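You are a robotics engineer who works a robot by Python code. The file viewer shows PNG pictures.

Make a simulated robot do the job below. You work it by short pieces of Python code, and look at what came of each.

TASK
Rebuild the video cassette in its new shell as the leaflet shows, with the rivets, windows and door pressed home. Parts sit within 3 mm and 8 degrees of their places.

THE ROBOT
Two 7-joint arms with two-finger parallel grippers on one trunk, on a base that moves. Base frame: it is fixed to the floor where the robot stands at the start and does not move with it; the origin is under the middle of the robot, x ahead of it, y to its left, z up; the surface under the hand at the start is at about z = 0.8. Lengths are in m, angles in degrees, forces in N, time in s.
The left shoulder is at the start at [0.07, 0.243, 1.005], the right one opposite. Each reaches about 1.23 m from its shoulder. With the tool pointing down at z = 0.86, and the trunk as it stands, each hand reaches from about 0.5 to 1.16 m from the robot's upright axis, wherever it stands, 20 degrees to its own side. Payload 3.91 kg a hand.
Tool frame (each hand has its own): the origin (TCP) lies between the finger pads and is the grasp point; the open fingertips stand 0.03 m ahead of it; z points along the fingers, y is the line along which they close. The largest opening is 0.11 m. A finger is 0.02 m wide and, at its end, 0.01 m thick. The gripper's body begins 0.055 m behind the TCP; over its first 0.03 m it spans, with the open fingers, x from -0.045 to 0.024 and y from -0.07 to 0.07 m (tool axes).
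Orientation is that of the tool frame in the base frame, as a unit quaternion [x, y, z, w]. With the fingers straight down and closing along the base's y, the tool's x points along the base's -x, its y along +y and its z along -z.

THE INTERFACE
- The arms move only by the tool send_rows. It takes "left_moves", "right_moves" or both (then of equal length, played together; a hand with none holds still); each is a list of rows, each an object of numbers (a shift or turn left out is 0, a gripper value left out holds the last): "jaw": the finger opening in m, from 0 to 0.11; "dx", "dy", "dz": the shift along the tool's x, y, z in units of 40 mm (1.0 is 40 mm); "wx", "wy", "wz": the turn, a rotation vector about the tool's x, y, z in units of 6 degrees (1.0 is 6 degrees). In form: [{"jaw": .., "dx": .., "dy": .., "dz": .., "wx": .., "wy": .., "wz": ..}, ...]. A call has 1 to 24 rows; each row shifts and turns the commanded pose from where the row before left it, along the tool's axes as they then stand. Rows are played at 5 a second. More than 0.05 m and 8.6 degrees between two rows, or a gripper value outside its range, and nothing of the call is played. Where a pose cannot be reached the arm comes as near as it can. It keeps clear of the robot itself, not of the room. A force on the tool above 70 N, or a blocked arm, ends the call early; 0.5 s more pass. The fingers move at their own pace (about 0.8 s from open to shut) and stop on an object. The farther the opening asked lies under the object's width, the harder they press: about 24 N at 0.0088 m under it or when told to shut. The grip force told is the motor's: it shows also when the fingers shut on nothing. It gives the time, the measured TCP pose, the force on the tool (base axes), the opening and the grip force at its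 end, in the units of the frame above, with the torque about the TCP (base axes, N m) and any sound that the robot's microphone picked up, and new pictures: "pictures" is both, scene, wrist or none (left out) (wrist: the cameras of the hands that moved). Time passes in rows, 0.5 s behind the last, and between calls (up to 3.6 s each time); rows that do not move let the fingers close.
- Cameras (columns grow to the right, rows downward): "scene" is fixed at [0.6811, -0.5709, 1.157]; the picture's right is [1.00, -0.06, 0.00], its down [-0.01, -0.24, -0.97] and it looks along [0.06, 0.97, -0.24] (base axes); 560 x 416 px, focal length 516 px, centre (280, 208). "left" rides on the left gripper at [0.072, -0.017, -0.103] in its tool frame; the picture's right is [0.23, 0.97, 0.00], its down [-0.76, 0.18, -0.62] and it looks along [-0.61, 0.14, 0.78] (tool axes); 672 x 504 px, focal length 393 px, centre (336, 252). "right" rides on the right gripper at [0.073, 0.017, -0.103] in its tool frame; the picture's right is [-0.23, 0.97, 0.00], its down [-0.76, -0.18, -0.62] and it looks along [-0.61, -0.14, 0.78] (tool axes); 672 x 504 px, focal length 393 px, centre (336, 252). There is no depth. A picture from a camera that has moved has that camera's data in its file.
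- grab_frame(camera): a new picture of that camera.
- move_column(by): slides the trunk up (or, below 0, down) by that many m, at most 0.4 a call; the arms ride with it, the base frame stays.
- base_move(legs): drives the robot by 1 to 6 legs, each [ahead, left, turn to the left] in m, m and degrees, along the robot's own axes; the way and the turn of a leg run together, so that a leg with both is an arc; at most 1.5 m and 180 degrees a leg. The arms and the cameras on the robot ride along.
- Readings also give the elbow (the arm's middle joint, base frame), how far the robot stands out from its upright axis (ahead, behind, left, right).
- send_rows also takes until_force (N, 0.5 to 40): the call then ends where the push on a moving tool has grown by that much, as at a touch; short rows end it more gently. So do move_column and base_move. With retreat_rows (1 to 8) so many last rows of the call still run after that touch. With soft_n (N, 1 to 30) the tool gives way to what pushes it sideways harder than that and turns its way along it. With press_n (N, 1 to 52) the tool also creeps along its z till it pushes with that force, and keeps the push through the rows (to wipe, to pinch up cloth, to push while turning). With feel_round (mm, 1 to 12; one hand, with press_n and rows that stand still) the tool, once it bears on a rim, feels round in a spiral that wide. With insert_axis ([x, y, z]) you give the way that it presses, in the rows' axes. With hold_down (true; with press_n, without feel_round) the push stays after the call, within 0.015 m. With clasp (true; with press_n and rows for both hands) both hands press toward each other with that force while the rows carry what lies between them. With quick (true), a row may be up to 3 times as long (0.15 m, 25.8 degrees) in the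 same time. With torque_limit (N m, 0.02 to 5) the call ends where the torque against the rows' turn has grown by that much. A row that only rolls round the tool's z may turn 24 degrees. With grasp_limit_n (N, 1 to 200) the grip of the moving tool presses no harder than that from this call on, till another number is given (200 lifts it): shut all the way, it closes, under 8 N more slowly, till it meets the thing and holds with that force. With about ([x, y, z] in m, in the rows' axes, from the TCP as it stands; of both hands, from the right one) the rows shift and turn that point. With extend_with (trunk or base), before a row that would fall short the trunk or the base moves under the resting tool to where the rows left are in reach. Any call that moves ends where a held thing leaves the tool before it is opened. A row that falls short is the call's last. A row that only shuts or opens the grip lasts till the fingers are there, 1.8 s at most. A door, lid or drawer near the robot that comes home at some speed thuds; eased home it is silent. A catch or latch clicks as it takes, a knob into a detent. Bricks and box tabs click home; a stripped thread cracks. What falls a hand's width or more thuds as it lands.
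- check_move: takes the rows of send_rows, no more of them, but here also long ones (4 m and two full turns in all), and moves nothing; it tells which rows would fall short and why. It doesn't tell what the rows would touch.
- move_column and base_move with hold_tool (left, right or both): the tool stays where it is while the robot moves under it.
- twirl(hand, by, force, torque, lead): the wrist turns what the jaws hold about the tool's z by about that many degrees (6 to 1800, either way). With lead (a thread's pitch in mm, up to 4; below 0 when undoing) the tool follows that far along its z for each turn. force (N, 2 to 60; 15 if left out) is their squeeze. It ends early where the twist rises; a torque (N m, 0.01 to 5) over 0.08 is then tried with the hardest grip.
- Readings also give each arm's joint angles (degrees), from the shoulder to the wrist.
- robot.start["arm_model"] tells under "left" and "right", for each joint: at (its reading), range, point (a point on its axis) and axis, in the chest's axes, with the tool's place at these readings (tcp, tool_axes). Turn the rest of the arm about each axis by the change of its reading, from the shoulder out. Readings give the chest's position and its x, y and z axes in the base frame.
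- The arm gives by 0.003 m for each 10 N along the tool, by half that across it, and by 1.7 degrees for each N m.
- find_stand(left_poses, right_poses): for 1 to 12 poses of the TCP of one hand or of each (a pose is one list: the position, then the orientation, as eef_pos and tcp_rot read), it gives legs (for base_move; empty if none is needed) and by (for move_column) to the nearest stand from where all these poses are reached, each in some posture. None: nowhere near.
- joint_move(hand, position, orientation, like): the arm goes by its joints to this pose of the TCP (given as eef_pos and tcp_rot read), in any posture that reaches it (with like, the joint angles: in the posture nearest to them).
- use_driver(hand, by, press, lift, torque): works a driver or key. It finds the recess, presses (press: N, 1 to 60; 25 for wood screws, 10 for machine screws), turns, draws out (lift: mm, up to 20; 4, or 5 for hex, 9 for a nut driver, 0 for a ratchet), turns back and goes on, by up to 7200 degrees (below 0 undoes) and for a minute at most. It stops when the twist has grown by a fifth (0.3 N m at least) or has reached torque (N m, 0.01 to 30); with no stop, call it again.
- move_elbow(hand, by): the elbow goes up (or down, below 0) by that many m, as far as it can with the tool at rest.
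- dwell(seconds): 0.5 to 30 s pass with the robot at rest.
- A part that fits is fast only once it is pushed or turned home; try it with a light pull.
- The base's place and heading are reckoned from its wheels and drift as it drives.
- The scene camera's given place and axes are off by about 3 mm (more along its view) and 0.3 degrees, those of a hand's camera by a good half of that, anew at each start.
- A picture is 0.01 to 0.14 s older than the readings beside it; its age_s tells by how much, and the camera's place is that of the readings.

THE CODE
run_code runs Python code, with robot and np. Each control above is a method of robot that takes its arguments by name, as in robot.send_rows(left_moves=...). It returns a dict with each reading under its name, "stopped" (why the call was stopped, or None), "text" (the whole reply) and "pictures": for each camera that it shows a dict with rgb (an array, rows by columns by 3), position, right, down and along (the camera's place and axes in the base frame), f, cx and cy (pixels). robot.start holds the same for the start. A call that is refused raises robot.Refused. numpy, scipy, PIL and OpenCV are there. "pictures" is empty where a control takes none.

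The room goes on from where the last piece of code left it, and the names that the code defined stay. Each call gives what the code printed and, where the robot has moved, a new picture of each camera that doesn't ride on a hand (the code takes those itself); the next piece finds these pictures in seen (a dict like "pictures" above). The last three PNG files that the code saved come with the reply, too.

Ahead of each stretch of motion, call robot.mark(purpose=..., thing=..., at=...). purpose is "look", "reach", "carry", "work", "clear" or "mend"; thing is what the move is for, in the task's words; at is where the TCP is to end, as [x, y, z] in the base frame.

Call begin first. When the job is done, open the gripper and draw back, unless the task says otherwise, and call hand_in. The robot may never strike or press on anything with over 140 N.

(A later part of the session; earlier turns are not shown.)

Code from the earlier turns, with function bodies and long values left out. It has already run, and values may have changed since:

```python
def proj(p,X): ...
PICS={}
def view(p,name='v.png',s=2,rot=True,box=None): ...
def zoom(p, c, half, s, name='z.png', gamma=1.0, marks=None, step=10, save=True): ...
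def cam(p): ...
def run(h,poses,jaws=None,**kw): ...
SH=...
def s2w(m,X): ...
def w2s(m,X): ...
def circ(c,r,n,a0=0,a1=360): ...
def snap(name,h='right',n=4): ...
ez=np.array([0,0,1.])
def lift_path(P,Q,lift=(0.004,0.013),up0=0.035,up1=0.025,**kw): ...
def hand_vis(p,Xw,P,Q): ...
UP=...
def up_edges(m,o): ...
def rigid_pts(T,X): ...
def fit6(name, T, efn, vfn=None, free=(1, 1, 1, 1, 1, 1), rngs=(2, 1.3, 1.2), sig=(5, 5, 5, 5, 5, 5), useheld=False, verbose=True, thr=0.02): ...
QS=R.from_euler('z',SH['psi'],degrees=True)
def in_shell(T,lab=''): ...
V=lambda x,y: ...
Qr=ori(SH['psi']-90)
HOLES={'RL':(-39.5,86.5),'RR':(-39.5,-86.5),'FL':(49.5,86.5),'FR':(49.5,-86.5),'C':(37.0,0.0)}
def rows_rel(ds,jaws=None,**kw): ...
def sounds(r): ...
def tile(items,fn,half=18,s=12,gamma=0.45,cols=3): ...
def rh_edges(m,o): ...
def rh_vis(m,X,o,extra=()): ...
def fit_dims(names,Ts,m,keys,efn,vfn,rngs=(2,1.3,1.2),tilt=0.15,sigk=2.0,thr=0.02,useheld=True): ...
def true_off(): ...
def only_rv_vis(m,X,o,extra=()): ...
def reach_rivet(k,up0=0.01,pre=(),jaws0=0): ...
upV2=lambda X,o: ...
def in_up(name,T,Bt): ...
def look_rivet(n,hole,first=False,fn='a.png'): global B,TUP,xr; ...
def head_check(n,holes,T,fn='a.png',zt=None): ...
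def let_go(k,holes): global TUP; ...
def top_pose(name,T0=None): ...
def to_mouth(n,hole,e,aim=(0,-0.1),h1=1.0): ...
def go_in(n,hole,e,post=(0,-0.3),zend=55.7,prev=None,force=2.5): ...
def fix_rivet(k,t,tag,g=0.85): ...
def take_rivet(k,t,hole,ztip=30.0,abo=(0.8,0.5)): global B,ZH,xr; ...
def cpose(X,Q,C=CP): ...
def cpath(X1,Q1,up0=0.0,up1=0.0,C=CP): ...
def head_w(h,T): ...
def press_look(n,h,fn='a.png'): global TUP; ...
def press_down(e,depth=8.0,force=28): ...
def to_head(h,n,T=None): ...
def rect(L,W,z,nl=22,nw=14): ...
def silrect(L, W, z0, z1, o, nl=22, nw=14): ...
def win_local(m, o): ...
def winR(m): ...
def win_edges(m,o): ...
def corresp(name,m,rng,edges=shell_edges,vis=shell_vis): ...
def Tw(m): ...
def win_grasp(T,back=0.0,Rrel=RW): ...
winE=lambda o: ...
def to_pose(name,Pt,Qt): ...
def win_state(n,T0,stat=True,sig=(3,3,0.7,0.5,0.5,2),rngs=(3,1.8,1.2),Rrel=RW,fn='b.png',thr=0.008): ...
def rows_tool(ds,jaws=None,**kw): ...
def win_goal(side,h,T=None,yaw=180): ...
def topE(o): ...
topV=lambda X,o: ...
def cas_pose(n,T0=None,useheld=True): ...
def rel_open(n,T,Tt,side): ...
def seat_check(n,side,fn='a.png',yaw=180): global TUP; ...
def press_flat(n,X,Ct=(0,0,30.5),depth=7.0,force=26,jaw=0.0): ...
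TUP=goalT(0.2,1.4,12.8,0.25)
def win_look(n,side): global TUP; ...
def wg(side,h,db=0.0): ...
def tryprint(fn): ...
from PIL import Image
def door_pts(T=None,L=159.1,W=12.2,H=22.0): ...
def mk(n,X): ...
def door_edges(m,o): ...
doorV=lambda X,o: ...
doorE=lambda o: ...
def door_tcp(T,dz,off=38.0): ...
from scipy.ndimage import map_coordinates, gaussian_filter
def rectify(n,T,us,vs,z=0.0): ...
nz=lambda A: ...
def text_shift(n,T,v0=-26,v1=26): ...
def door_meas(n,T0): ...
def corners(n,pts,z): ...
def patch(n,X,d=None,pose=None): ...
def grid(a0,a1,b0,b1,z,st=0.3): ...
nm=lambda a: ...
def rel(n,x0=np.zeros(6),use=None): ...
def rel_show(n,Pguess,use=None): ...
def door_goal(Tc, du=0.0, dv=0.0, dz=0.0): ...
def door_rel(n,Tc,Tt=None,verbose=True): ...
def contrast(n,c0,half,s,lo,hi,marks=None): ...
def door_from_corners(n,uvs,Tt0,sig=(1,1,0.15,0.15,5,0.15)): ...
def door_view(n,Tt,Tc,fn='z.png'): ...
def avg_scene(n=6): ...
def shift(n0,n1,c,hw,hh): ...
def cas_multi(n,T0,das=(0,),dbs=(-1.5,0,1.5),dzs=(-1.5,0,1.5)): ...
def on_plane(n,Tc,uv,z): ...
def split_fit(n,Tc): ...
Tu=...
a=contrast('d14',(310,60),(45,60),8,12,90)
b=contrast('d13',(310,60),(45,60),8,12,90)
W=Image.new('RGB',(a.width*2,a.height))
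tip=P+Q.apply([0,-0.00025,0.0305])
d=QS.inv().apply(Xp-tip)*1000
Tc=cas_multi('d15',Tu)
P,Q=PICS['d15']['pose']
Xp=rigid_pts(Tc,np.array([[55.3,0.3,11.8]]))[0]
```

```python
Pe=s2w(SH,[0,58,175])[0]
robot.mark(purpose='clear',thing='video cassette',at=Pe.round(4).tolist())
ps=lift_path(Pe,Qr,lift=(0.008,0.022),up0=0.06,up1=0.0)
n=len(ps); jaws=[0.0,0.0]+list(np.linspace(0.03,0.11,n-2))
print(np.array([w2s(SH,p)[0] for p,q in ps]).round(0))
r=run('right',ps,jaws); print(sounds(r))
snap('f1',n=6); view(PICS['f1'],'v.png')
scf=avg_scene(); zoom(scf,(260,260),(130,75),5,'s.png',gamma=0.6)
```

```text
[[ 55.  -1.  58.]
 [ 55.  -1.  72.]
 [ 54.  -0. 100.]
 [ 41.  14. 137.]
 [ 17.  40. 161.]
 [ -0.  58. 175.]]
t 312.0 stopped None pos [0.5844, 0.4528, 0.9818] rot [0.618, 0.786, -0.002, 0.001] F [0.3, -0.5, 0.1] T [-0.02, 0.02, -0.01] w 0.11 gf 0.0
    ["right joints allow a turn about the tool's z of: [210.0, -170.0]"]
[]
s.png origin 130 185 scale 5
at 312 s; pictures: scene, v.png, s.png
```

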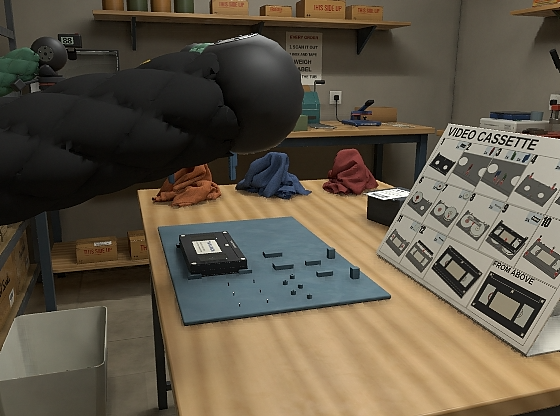

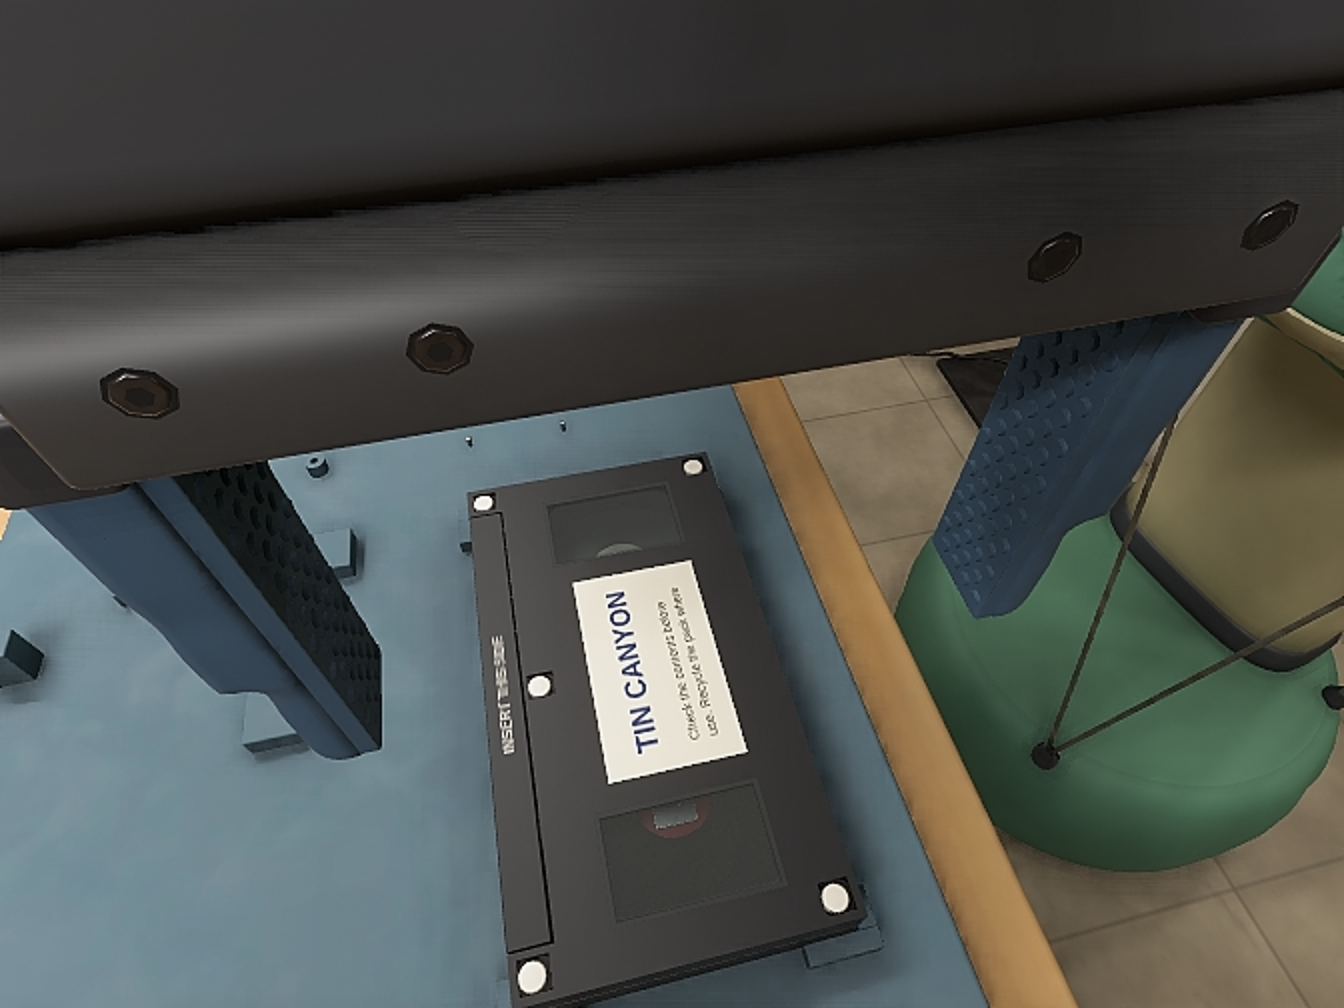

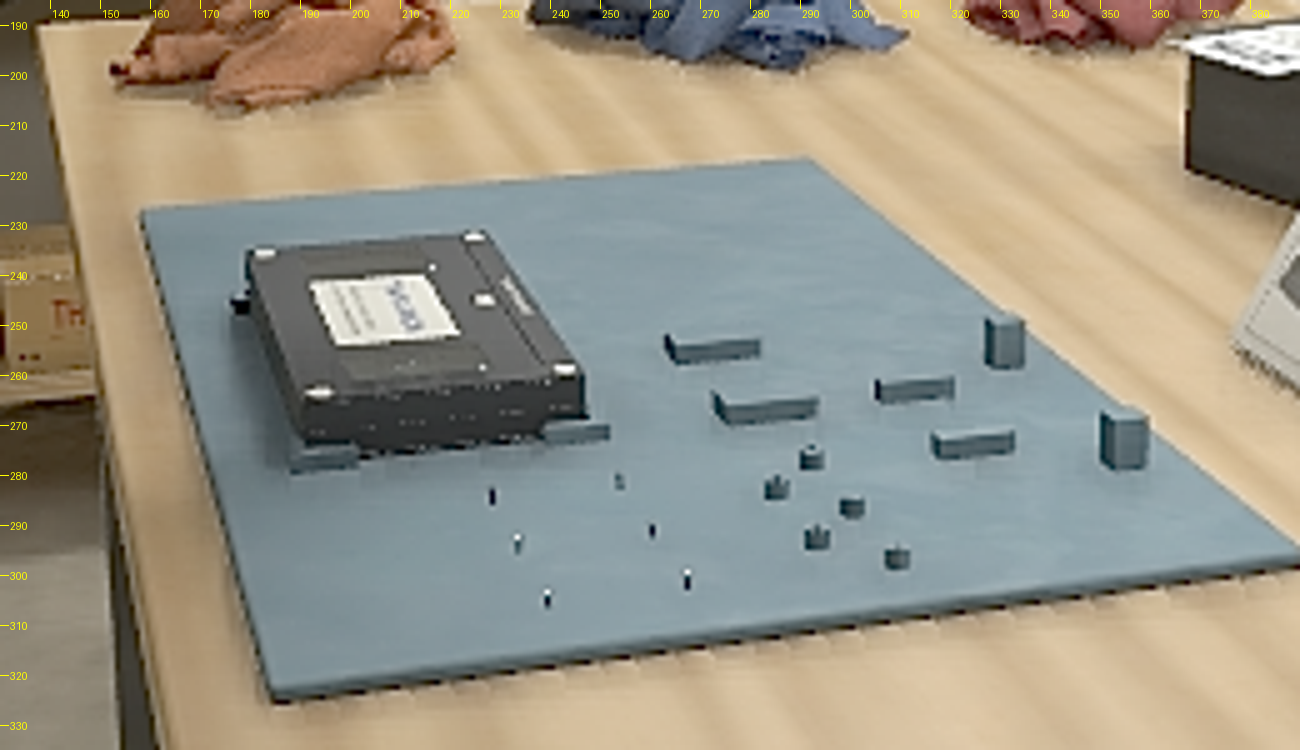

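```python
Tc=cas_multi('f1',TUP,das=(-1,0.5)); Tu=split_fit('f1',Tc)
us_=np.arange(66,-56,-0.2); vs_=np.arange(102,-102,-0.2)
p=PICS['f1']; U,Vv=np.meshgrid(us_,vs_,indexing='ij'); X=np.c_[U.ravel(),Vv.ravel(),np.full(U.size,12.0)]
uv=proj(cam(p),rigid_pts(Tu,X))-0.5
im=np.stack([map_coordinates(p['rgb'][...,k].astype(float),[uv[:,1],uv[:,0]],order=3,mode='nearest').reshape(U.shape) for k in range(3)],-1)
Image.fromarray((np.clip(im/255,0,1)**0.6*255).astype(np.uint8)).save('top.png')
T=fit6('f1',door_goal(Tu),lambda o:rect(12.4,158,0,10,40),None,free=(1,1,0,0,0,1),rngs=(1.5,1.2),thr=0.01)
print('door vs nominal',(Tu[1].inv().apply(T[0]-door_goal(Tu)[0])*1000).round(2),(Tu[1].inv()*T[1]).as_rotvec(degrees=True).round(2))
s0=robot.start['pictures']['scene']['rgb']
W=Image.new('RGB',(1120,416)); W.paste(Image.fromarray(s0),(0,0)); W.paste(Image.fromarray(scf['rgb'].astype(np.uint8)),(560,0)); W.resize((1680,624),Image.LANCZOS).save('cmp.png')
```

```text
[np.int64(296), np.int64(296), np.int64(296), np.int64(296), np.int64(296), np.int64(296), np.int64(296), np.int64(296), np.int64(296), np.int64(296), np.int64(296), np.int64(296), np.int64(296), np.int64(296), np.int64(296), np.int64(296), np.int64(296), np.int64(296)]
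cassette at [-0.65  0.13 12.3 ] rot [ 0.2   0.02 -0.28]
f1 n 283 med 0.12 x [-0.06  0.    0.09 -0.01]
 upper at [-0.71  0.14 12.38] rot [ 0.2   0.02 -0.29]
  rivet RL vs upper [0.95 0.29 0.  ]
  rivet RR vs upper [ 0.96  0.47 -0.  ]
  rivet FL vs upper [0.66 0.33 0.  ]
  rivet FR vs upper [ 0.82  0.4  -0.  ]
  rivet C vs upper [ 0.77  0.39 -0.  ]
f1 n 100 med 0.17 x [0.15 0.21 0.01]
door vs nominal [0.15 0.21 0.  ] [ 0.   -0.    0.01]
at 312 s; pictures: top.png, cmp.png
```

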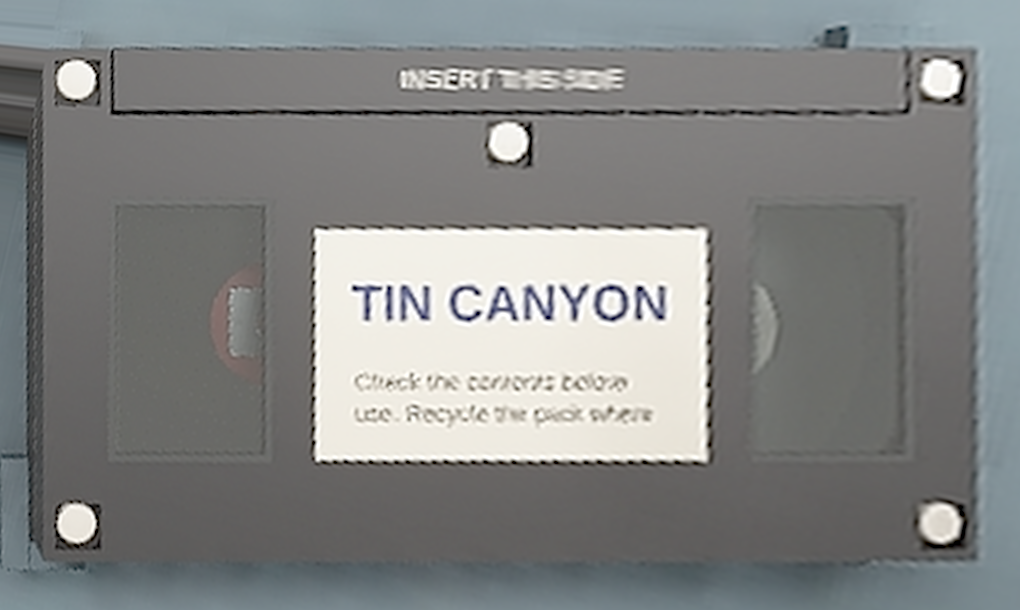

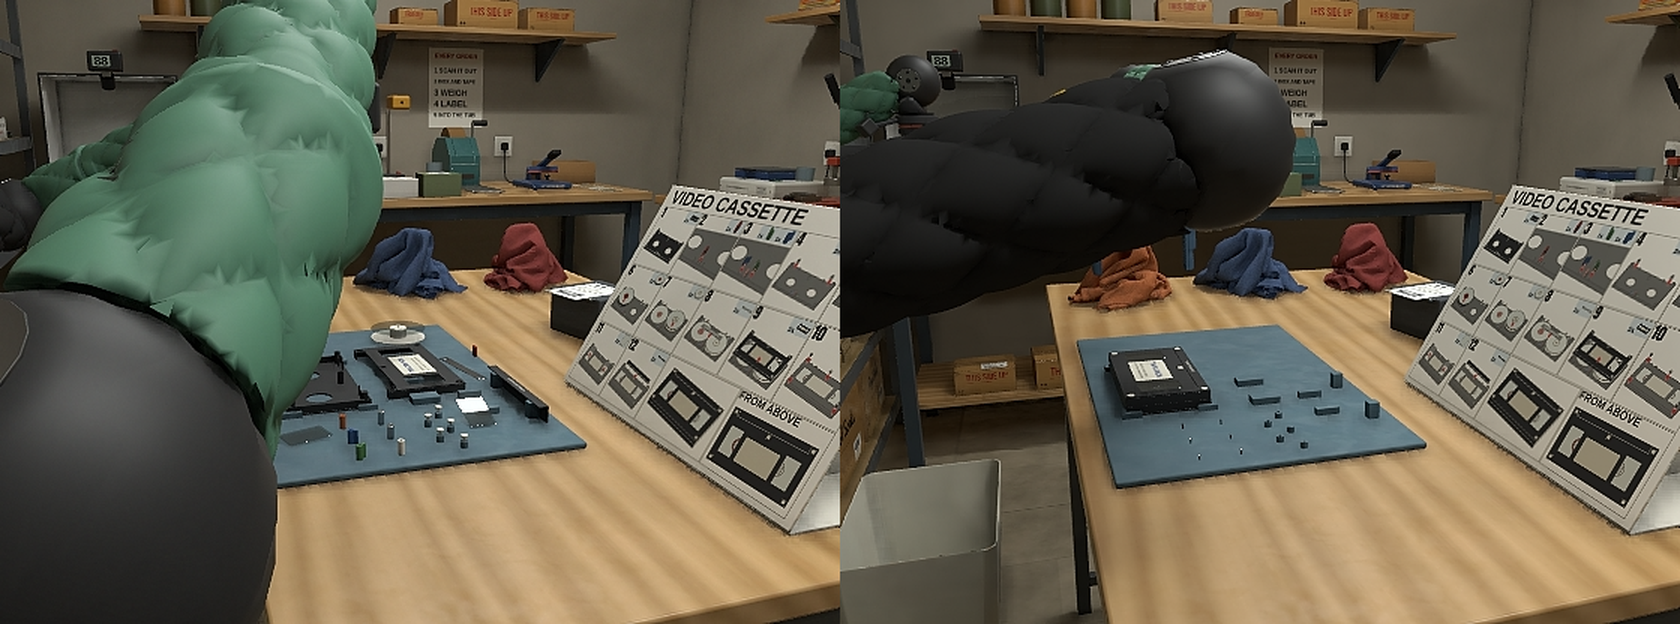

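Request:
hand_in()

```text
Handed in.
```

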